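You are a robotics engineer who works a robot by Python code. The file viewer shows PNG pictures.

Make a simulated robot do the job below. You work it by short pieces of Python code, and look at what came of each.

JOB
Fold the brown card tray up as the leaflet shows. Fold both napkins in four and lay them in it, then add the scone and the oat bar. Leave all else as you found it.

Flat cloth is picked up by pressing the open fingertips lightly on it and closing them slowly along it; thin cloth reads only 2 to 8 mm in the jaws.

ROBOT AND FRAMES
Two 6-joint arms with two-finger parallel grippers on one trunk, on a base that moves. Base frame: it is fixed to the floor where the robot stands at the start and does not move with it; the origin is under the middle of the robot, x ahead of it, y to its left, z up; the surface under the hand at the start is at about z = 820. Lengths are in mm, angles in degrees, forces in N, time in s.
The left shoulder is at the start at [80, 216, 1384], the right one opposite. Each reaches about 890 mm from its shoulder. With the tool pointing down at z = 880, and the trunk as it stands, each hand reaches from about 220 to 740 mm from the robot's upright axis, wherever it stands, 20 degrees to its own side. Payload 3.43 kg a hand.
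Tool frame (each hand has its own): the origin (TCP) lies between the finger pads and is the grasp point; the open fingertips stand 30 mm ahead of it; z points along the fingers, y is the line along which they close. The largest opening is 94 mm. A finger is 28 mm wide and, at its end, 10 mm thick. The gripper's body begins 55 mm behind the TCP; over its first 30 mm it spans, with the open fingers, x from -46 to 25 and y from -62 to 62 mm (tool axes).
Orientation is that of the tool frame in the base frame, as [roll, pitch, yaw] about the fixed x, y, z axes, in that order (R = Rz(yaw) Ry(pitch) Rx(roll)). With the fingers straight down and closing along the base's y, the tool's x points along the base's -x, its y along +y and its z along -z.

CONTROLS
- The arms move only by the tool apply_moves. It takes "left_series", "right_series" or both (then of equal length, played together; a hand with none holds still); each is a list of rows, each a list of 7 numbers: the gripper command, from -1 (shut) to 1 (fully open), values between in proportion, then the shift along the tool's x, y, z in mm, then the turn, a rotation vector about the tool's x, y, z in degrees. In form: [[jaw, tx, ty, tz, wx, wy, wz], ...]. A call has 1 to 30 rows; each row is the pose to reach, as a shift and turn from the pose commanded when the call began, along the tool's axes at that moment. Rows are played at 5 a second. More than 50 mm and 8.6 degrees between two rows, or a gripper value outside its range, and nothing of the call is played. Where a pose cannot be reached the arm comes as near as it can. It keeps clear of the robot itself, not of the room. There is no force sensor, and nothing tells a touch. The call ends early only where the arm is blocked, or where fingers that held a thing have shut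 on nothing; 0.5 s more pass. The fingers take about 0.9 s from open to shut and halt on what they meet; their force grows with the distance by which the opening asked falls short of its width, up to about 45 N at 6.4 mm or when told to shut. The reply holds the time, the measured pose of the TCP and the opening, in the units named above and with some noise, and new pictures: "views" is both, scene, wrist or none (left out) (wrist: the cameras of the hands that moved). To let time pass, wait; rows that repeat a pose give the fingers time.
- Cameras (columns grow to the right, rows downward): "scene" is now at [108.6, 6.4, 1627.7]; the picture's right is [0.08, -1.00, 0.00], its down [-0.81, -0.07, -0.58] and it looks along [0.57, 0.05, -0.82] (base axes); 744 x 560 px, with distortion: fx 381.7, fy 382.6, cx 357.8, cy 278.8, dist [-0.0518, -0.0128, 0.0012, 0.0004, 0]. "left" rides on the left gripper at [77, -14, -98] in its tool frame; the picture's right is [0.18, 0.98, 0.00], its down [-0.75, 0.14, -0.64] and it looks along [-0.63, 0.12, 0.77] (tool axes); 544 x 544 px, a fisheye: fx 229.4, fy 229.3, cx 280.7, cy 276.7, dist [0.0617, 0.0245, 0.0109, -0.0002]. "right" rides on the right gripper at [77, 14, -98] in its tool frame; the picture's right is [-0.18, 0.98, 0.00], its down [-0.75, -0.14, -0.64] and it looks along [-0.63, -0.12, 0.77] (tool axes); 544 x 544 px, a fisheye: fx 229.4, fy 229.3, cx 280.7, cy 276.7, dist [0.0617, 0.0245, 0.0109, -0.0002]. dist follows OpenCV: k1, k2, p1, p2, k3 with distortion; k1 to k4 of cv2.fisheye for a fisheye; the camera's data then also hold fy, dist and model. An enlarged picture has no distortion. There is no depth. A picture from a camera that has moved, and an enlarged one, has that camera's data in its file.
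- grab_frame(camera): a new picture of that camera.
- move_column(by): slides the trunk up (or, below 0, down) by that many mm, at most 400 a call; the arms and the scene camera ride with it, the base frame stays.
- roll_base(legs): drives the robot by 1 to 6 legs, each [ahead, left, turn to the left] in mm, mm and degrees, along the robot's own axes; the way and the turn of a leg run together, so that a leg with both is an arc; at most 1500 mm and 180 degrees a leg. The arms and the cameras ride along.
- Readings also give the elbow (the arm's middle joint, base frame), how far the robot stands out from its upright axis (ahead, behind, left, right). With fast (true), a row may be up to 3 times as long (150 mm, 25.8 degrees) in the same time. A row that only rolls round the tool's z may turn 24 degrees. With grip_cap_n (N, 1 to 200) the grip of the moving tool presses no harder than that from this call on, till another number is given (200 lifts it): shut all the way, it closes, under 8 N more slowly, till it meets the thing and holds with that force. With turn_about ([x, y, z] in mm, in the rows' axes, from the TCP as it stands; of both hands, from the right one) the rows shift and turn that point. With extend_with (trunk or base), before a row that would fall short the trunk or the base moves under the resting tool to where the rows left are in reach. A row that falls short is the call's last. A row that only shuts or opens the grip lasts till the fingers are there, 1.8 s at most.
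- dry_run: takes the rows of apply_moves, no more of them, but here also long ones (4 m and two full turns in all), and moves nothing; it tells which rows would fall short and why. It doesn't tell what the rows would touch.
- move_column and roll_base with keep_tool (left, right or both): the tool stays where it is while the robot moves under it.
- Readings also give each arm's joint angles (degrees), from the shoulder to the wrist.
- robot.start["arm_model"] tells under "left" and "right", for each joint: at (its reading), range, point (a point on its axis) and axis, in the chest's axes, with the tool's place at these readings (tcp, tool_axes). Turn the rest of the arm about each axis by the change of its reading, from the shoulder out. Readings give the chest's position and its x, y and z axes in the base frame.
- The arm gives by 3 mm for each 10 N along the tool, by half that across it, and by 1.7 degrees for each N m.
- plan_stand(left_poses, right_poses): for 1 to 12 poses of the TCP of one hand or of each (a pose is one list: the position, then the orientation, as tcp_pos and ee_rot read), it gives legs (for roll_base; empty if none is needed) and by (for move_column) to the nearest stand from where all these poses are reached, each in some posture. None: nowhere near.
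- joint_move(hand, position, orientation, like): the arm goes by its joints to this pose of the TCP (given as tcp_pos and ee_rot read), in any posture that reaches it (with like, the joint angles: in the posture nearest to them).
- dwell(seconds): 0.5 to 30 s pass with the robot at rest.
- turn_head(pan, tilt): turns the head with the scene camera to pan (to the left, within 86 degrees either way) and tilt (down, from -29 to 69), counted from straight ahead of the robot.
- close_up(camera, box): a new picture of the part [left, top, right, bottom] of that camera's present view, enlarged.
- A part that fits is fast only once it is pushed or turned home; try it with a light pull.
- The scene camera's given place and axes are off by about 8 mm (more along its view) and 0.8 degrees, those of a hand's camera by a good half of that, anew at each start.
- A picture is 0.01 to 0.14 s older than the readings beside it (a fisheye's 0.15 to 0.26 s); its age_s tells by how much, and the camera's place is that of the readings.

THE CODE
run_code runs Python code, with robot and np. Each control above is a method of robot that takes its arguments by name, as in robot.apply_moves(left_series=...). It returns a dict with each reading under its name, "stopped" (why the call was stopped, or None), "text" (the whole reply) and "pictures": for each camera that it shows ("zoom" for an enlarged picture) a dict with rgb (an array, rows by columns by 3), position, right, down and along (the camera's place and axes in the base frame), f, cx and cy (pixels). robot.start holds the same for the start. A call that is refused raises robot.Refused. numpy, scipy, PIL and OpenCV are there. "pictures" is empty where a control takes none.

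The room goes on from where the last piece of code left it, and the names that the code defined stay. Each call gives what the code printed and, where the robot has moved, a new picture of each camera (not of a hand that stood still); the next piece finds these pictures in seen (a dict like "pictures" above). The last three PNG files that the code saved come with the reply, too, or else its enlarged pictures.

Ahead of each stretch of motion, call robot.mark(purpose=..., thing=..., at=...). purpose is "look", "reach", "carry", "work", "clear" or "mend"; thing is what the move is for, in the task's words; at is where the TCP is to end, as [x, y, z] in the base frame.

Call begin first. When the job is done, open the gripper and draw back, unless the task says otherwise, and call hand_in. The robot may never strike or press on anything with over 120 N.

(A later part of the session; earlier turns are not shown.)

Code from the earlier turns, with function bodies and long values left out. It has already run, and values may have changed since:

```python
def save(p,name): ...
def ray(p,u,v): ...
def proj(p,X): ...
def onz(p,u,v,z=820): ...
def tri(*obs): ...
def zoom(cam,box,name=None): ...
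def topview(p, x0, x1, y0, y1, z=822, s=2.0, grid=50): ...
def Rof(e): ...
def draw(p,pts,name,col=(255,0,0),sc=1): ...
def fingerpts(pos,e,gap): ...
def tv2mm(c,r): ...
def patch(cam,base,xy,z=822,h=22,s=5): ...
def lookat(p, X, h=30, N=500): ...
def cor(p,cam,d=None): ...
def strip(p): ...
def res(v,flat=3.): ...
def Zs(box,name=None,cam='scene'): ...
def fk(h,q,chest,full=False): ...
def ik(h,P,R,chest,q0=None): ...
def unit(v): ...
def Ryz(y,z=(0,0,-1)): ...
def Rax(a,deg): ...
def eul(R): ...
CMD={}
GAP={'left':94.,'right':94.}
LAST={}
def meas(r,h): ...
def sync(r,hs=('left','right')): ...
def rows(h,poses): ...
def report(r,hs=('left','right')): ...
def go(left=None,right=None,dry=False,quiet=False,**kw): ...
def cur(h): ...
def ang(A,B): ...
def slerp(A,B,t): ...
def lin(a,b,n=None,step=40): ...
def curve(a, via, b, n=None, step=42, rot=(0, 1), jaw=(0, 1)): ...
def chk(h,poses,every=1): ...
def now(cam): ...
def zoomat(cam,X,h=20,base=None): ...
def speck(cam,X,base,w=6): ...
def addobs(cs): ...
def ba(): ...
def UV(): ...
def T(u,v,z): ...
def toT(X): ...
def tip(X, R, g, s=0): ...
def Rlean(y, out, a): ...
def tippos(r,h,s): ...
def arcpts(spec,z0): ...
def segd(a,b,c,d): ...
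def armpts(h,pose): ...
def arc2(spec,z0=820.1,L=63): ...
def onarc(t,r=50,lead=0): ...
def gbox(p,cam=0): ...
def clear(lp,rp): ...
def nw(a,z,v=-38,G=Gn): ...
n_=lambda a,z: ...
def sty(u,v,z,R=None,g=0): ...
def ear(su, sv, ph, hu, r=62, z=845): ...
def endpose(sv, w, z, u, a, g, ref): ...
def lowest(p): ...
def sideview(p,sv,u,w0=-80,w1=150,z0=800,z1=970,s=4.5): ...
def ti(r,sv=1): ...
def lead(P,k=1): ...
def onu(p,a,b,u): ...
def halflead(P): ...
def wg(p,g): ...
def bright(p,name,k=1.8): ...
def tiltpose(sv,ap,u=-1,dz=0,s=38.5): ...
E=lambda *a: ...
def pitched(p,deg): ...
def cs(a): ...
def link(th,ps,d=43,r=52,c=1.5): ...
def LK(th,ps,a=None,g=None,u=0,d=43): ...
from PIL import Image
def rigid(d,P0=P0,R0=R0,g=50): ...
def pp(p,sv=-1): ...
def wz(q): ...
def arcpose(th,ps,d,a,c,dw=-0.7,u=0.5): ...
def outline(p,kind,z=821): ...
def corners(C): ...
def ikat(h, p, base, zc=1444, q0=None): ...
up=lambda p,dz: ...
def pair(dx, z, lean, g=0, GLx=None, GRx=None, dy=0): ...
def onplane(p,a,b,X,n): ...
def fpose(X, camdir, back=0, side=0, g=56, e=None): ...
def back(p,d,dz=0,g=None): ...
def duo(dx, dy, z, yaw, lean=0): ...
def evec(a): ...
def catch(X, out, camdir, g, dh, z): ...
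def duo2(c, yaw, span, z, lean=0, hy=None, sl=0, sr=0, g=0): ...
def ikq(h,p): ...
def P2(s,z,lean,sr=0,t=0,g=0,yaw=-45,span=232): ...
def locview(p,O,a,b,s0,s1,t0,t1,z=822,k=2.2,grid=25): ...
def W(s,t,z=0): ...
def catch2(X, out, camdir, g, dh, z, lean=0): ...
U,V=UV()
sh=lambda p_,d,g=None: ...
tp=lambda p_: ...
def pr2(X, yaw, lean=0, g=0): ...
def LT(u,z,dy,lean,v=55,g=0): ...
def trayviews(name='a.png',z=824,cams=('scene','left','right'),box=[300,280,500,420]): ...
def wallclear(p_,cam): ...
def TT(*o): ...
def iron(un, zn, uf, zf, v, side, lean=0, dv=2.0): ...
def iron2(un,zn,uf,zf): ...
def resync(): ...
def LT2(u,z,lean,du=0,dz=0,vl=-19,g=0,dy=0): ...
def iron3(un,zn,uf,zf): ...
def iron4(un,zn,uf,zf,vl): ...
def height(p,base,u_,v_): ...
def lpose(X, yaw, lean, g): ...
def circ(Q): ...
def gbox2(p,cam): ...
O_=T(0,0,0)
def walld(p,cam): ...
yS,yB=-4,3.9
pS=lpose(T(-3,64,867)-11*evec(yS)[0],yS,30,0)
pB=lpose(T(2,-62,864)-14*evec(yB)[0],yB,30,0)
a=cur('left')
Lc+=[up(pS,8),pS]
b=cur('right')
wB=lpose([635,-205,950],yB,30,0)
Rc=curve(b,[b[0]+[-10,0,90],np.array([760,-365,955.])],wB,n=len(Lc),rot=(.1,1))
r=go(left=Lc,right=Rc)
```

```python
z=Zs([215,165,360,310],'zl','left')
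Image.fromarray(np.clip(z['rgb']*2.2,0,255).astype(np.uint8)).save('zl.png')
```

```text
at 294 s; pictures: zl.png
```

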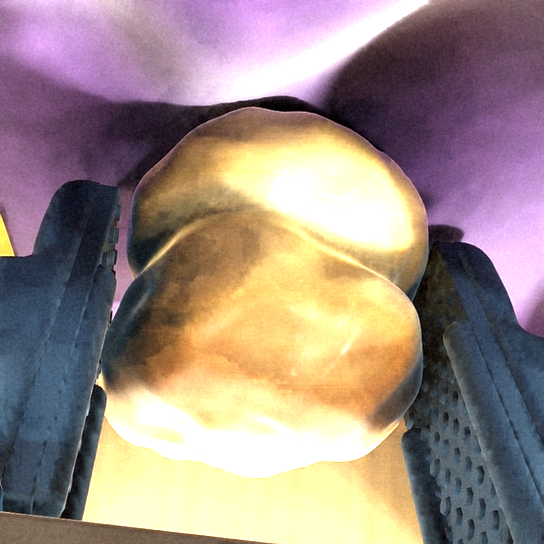

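```python
oS=wg(pS,84)
eL=lpose([590,340,1000],0,30,94)
Lw=[oS]+curve(oS,[pS[0]+[2,2,80]],eL,n=9,jaw=(.5,1))
Rp=[wB]*3+curve(wB,[pB[0]+[8,-12,86]],up(pB,22),n=8)+[up(pB,8),pB]
Lw+=[Lw[-1]]*(len(Rp)-len(Lw))
chk('left',Lw);chk('right',Rp)
ok=True
for l_,r_ in zip(Lw,Rp):
    c=clear(l_,wg(r_,43));wl,wr=min(walld(l_,-14)),min(walld(wg(r_,43),14))
    print(np.round(toT(l_[0])),wl,np.round(toT(r_[0]+14*U)-[0,0,36.2]),wr,c)
    ok&=c['axes']>130 and c['grip']>30 and wl>6 and wr>6
if ok:
    robot.mark(purpose="clear",thing="scone",at=[float(x) for x in eL[0]])
    r=go(left=Lw[:3])
    robot.mark(purpose="carry",thing="oat bar",at=[float(x) for x in pB[0]])
    r=go(left=Lw[3:],right=Rp[3:])
```

```text
left n 13 worst 10.9 min [ -25.1  -17.5    0.   136.4  -11.1 -115.   -10.5] max [ 17.4   5.5   0.  146.9   9.6 -90.6  18.7]
right n 13 worst 0.0 min [ -42.6   -6.6    0.   126.4  -18.3 -108.8   -7.7] max [  6.4   6.1   0.  137.8   5.5 -95.2  32.7]
[-14.  66. 867.] 10 [  91. -301.  914.] 116 {'axes': 358, 'grip': 253, 'ik': (0.0, 0.0)}
[-13.  66. 886.] 16 [  91. -301.  914.] 116 {'axes': 358, 'grip': 249, 'ik': (0.0, 0.0)}
[-12.  67. 914.] 17 [  91. -301.  914.] 116 {'axes': 360, 'grip': 247, 'ik': (0.0, 0.0)}
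[ -4.  84. 940.] 21 [  83. -278.  914.] 94 {'axes': 363, 'grip': 237, 'ik': (0.0, 0.0)}
[  9. 113. 957.] 38 [  71. -245.  914.] 64 {'axes': 365, 'grip': 231, 'ik': (0.0, 0.0)}
[ 23. 144. 970.] 60 [  57. -206.  914.] 35 {'axes': 356, 'grip': 224, 'ik': (0.0, 0.0)}
[ 38. 176. 979.] 61 [  42. -164.  913.] 31 {'axes': 346, 'grip': 214, 'ik': (0.5, 0.0)}
[ 51. 205. 988.] 69 [  26. -122.  910.] 27 {'axes': 331, 'grip': 203, 'ik': (5.1, 0.0)}
[ 62. 229. 995.] 77 [ 12. -85. 900.] 26 {'axes': 309, 'grip': 191, 'ik': (8.6, 0.0)}
[  70.  246. 1000.] 87 [  5. -67. 874.] 38 {'axes': 298, 'grip': 197, 'ik': (10.9, 0.0)}
[  70.  246. 1000.] 87 [  2. -62. 850.] 35 {'axes': 292, 'grip': 198, 'ik': (10.9, 0.0)}
[  70.  246. 1000.] 87 [  2. -62. 836.] 23 {'axes': 290, 'grip': 200, 'ik': (10.9, 0.0)}
[  70.  246. 1000.] 87 [  2. -62. 828.] 17 {'axes': 290, 'grip': 202, 'ik': (10.9, 0.0)}
left at [520.6 156.2 912.1] err [ 0.2  0.  -1.5] rot err [ 0.1  0.2 -0. ] gap 83.9 q [-24.9, -13.1, 0.0, 142.2, -11.0, -100.9, 17.2]
right at [ 635.2 -204.8  949.2] err [ 0.2  0.2 -0.8] rot err [-0.2 -0.1 -0.1] gap 42.8 q [6.2, 6.0, 0.0, 130.2, 5.2, -106.4, -7.6]
t 295.4 stopped None chest [135.2, 42.1, 1280.0]
time_s: 297.1
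left_tcp_pos: [570.9, 287.7, 981.6]
left_ee_rot: [-179.8, 30.3, 179.1]
left_finger_gap: 89.7
left_joint angles: [7.7, 0.9, 0.0, 144.6, 4.8, -115.3, -5.1]
left_elbow: [258.0, 263.0, 918.0]
left hand out of reach, approached as far as the arm can: row 5 (row 5: joint 3, 5 at its end (1 is at the shoulder); short by 12.0 mm and 0.0 degrees)
right_tcp_pos: [558.0, -30.2, 945.0]
right_ee_rot: [-179.8, 30.1, -176.1]
right_finger_gap: 42.8
right_joint angles: [-30.0, -0.6, 0.0, 137.2, -13.5, -108.6, 18.3]
right_elbow: [242.0, -158.0, 917.0]
left joints allow a turn about the tool's z of: [160.0, -170.0]
right joints allow a turn about the tool's z of: [150.0, -190.0]
trunk travel left (down, up): [-612.0, 228.0]
robot x, y, heading: [132.9, 41.3, -0.3]
stands out: [460.0, 400.0, 350.0, 340.0]
chest position: [135.2, 42.4, 1280.0]
chest axes: [[1.0, -0.0067, -0.0003], [0.0067, 1.0, -0.0002], [0.0003, 0.0002, 1.0]]
head pan, tilt: [4.7, 54.8]
left at [570.9 287.7 981.6] err [-19.1 -52.3 -18.4] rot err [-0.2 -0.3 -1. ] gap 89.7 q [7.7, 0.9, 0.0, 144.6, 4.8, -115.3, -5.1]
right at [558.  -30.2 945. ] err [ 28.5 -57.5  81. ] rot err [-0.2 -0.1 -0.1] gap 42.8 q [-30.0, -0.6, 0.0, 137.2, -13.5, -108.6, 18.3]
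t 297.1 stopped None chest [135.2, 42.4, 1280.0]
Traceback (most recent call last):
  File "code195", line 17, in <module>
    r=go(left=Lw[3:],right=Rp[3:])
  File "code13", line 31, in go
    print(r['text']);report(r);raise RuntimeError('stopped')
                               ^^^^^^^^^^^^^^^^^^^^^^^^^^^^^
RuntimeError: stopped
at 297 s; pictures: scene, right, left
```

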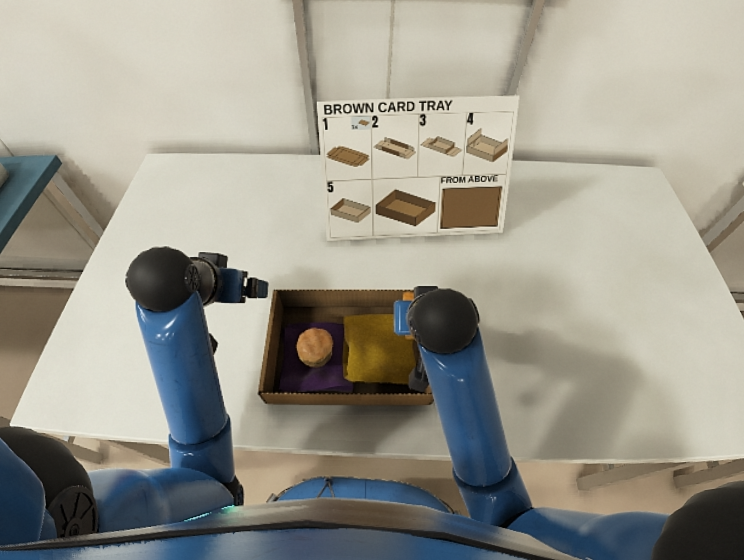

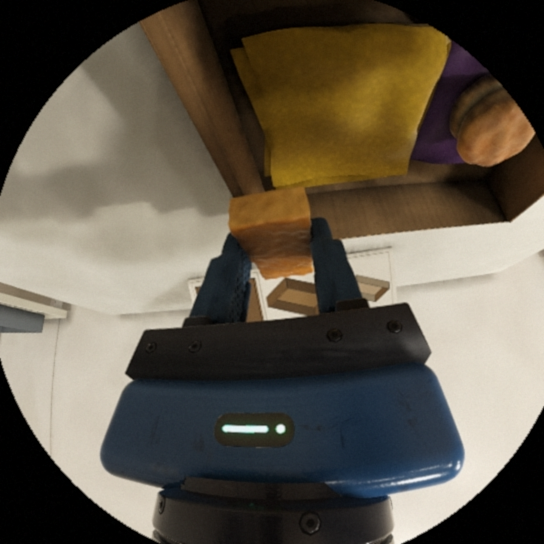

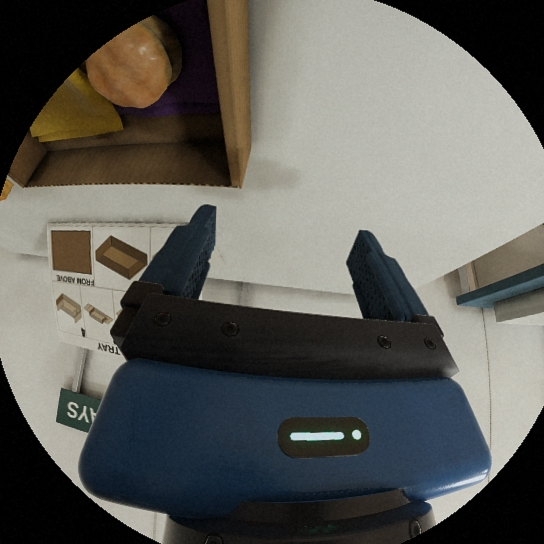

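```python
r=LAST['r'];sync(r);GAP['left']=90
print(Rp[7][0],CMD['right'][0])
CMD['right']=(Rp[7][0].copy(),Rp[7][1].copy())
robot.mark(purpose="carry",thing="oat bar",at=[float(x) for x in pB[0]])
r=go(right=Rp[8:])
z=Zs([200,150,345,295],'zr','right')
Image.fromarray(np.clip(z['rgb']*1.6,0,255).astype(np.uint8)).save('zr.png')
```

```text
[557.9 -31.1 946.2] [558.  -30.2 945. ]
left at [570.8 287.6 981.6] err [-0.1 -0.1  0. ] rot err [ 0.1 -0.   0.1] gap 89.7 q [7.7, 0.8, 0.0, 144.6, 4.7, -115.3, -5.1]
right at [530.2  28.7 863.5] err [ 0.7  1.4 -0.5] rot err [-0.2 -0.1 -0.1] gap 42.8 q [-42.9, -6.4, 0.0, 126.1, -18.5, -95.2, 33.0]
t 299.2 stopped None chest [135.1, 42.3, 1280.0]
at 299 s; pictures: scene, right, zr.png
```

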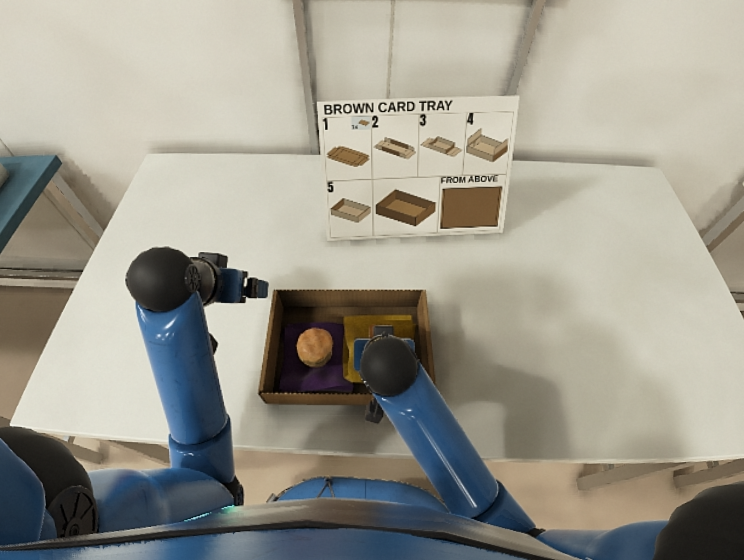

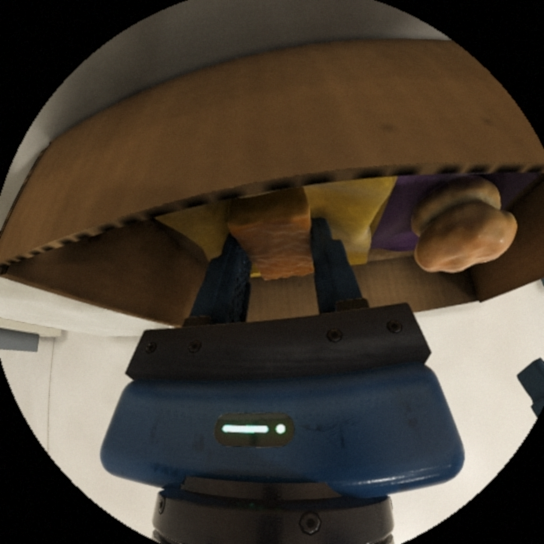

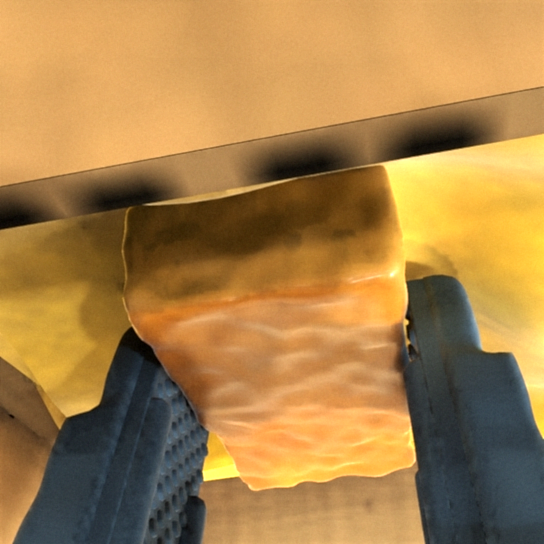

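```python
oB=wg(pB,66)
eR=lpose([610,-225,985],3.9,30,94)
Rw=[oB]+curve(oB,[pB[0]+[2,-2,88]],eR,n=9,jaw=(.4,1))
chk('right',Rw);print([min(walld(p_,14)) for p_ in Rw])
d=robot.dry_run(right_series=rows('right',Rw));print(d['text'])
if 'short' not in d['text'] or 'no row' in d['text'].lower():
    robot.mark(purpose="clear",thing="oat bar",at=[float(x) for x in eR[0]])
    r=go(right=Rw)
    s=Zs([245,275,455,420],'s')
```

```text
right n 10 worst 0.0 min [ -42.6   -6.6    0.   126.4  -18.4 -115.    -9.6] max [ 10.8   7.7   0.  141.6   8.2 -95.2  32.7]
[17, 30, 27, 27, 44, 48, 57, 80, 105, 123]
every row is in reach
left at [570.7 287.8 981.7] err [-0.2  0.1  0.1] rot err [ 0.1 -0.   0.1] gap 89.7 q [7.7, 0.8, 0.0, 144.6, 4.7, -115.3, -5.1]
right at [ 610.2 -224.2  984.8] err [ 0.2  0.8 -0.2] rot err [ 0.1  0.  -0. ] gap 93.8 q [10.6, 7.7, 0.0, 136.7, 8.2, -115.0, -9.4]
t 302.4 stopped None chest [134.9, 42.5, 1280.0]
at 302 s; pictures: scene, right, s.png
```

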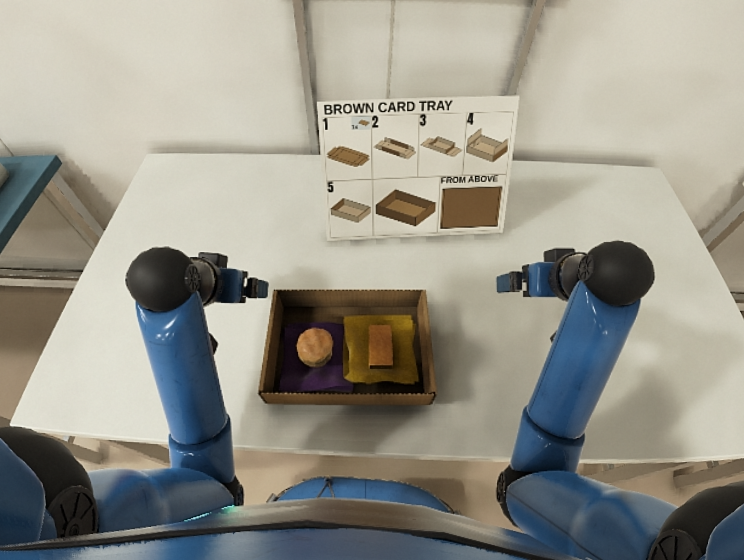

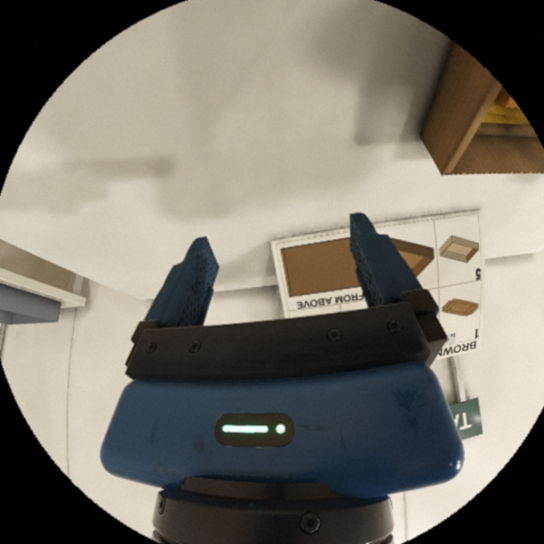

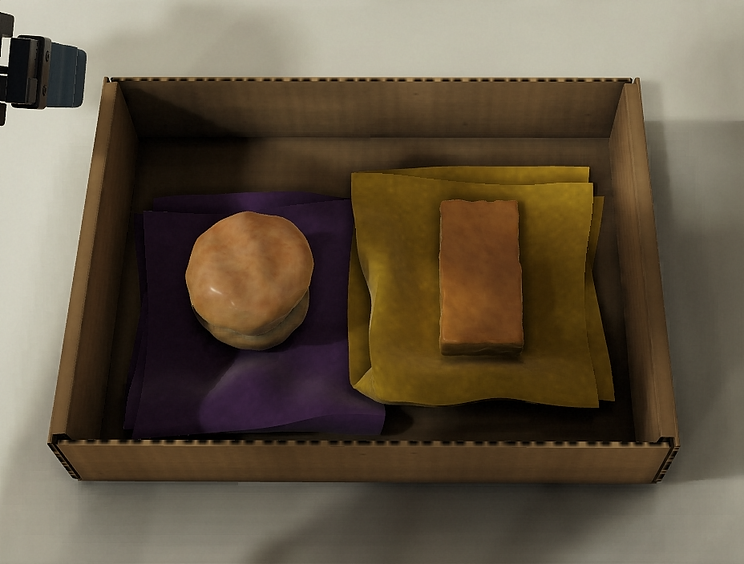

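```python
robot.mark(purpose="clear",thing="tray",at=[571.,288.,1092.])
r=robot.move_column(by=110);sync(r);report(r)
p=cor(now('scene'),'scene');c=proj(p,T(0,0,850))[0]
s=Zs([int(c[0]-95),int(c[1]-68),int(c[0]+95),int(c[1]+68)],'s')
Image.fromarray(np.clip(s['rgb']*1.4,0,255).astype(np.uint8)).save('s.png')
im=locview(s,T(0,0,0),U,V,-130,130,-170,170,z=862,k=2.6)
Image.fromarray(np.clip(im*1.3,0,255).astype(np.uint8)).save('a.png')
print('leaflet corners expected at',proj(p,[[810,164,821],[865,-253,821]]).round(0))
```

```text
left at [ 570.5  288.4 1091.3] err [0. 0. 0.] rot err [0. 0. 0.] gap 89.7 q [7.9, 0.8, 0.0, 144.6, 4.8, -115.3, -5.2]
right at [ 610.1 -224.4 1094.6] err [0. 0. 0.] rot err [0. 0. 0.] gap 93.8 q [10.6, 7.6, 0.0, 136.7, 8.1, -115.0, -9.4]
t 304.2 stopped None chest [134.9, 42.2, 1390.0]
leaflet corners expected at [[331. 268.]
 [491. 260.]]
at 304 s; pictures: scene, right, left, s.png, a.png
```

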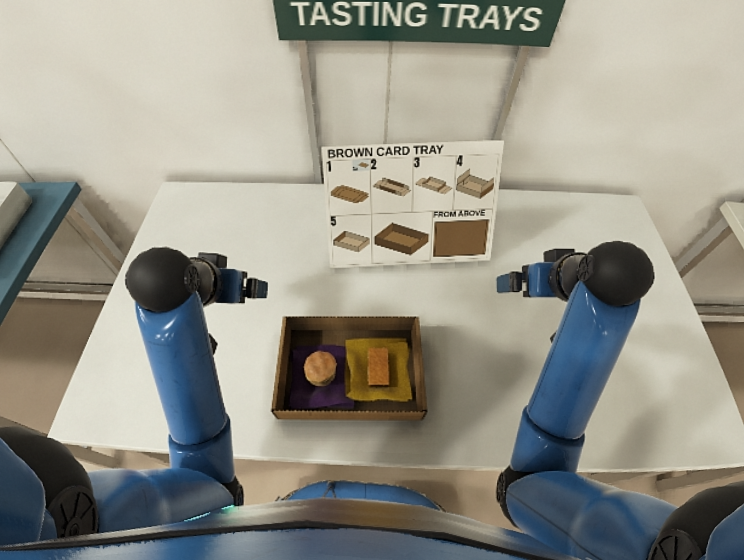

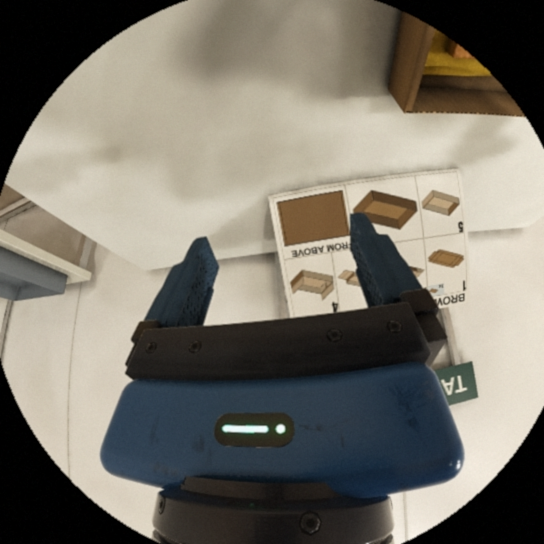

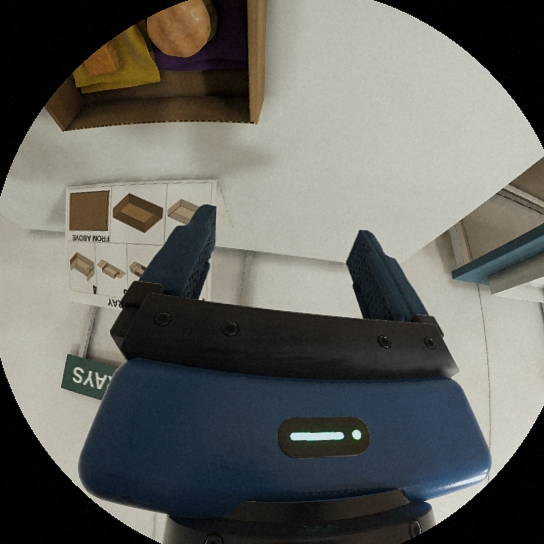

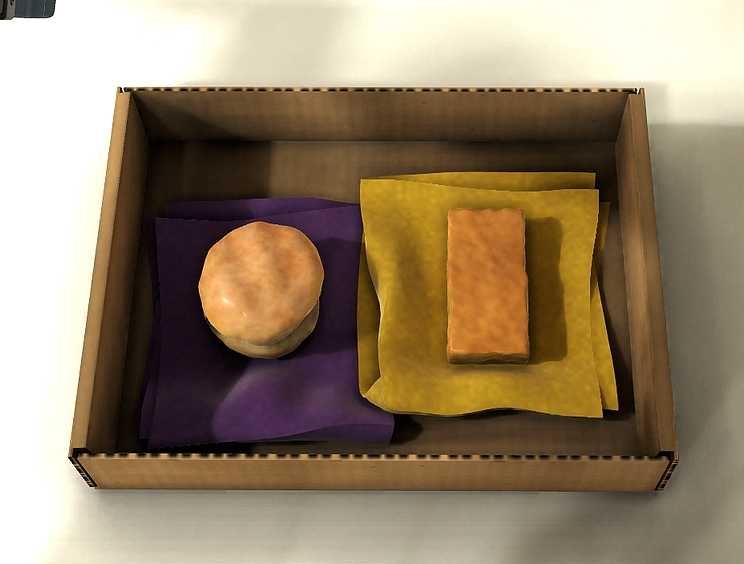

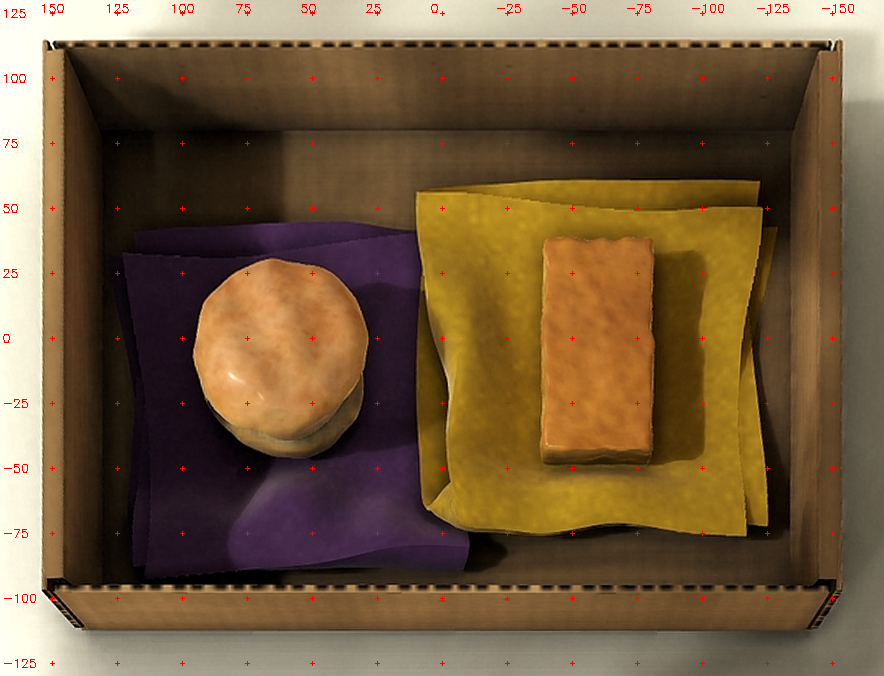

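Request:
hand_in()

```text
Handed in.
```

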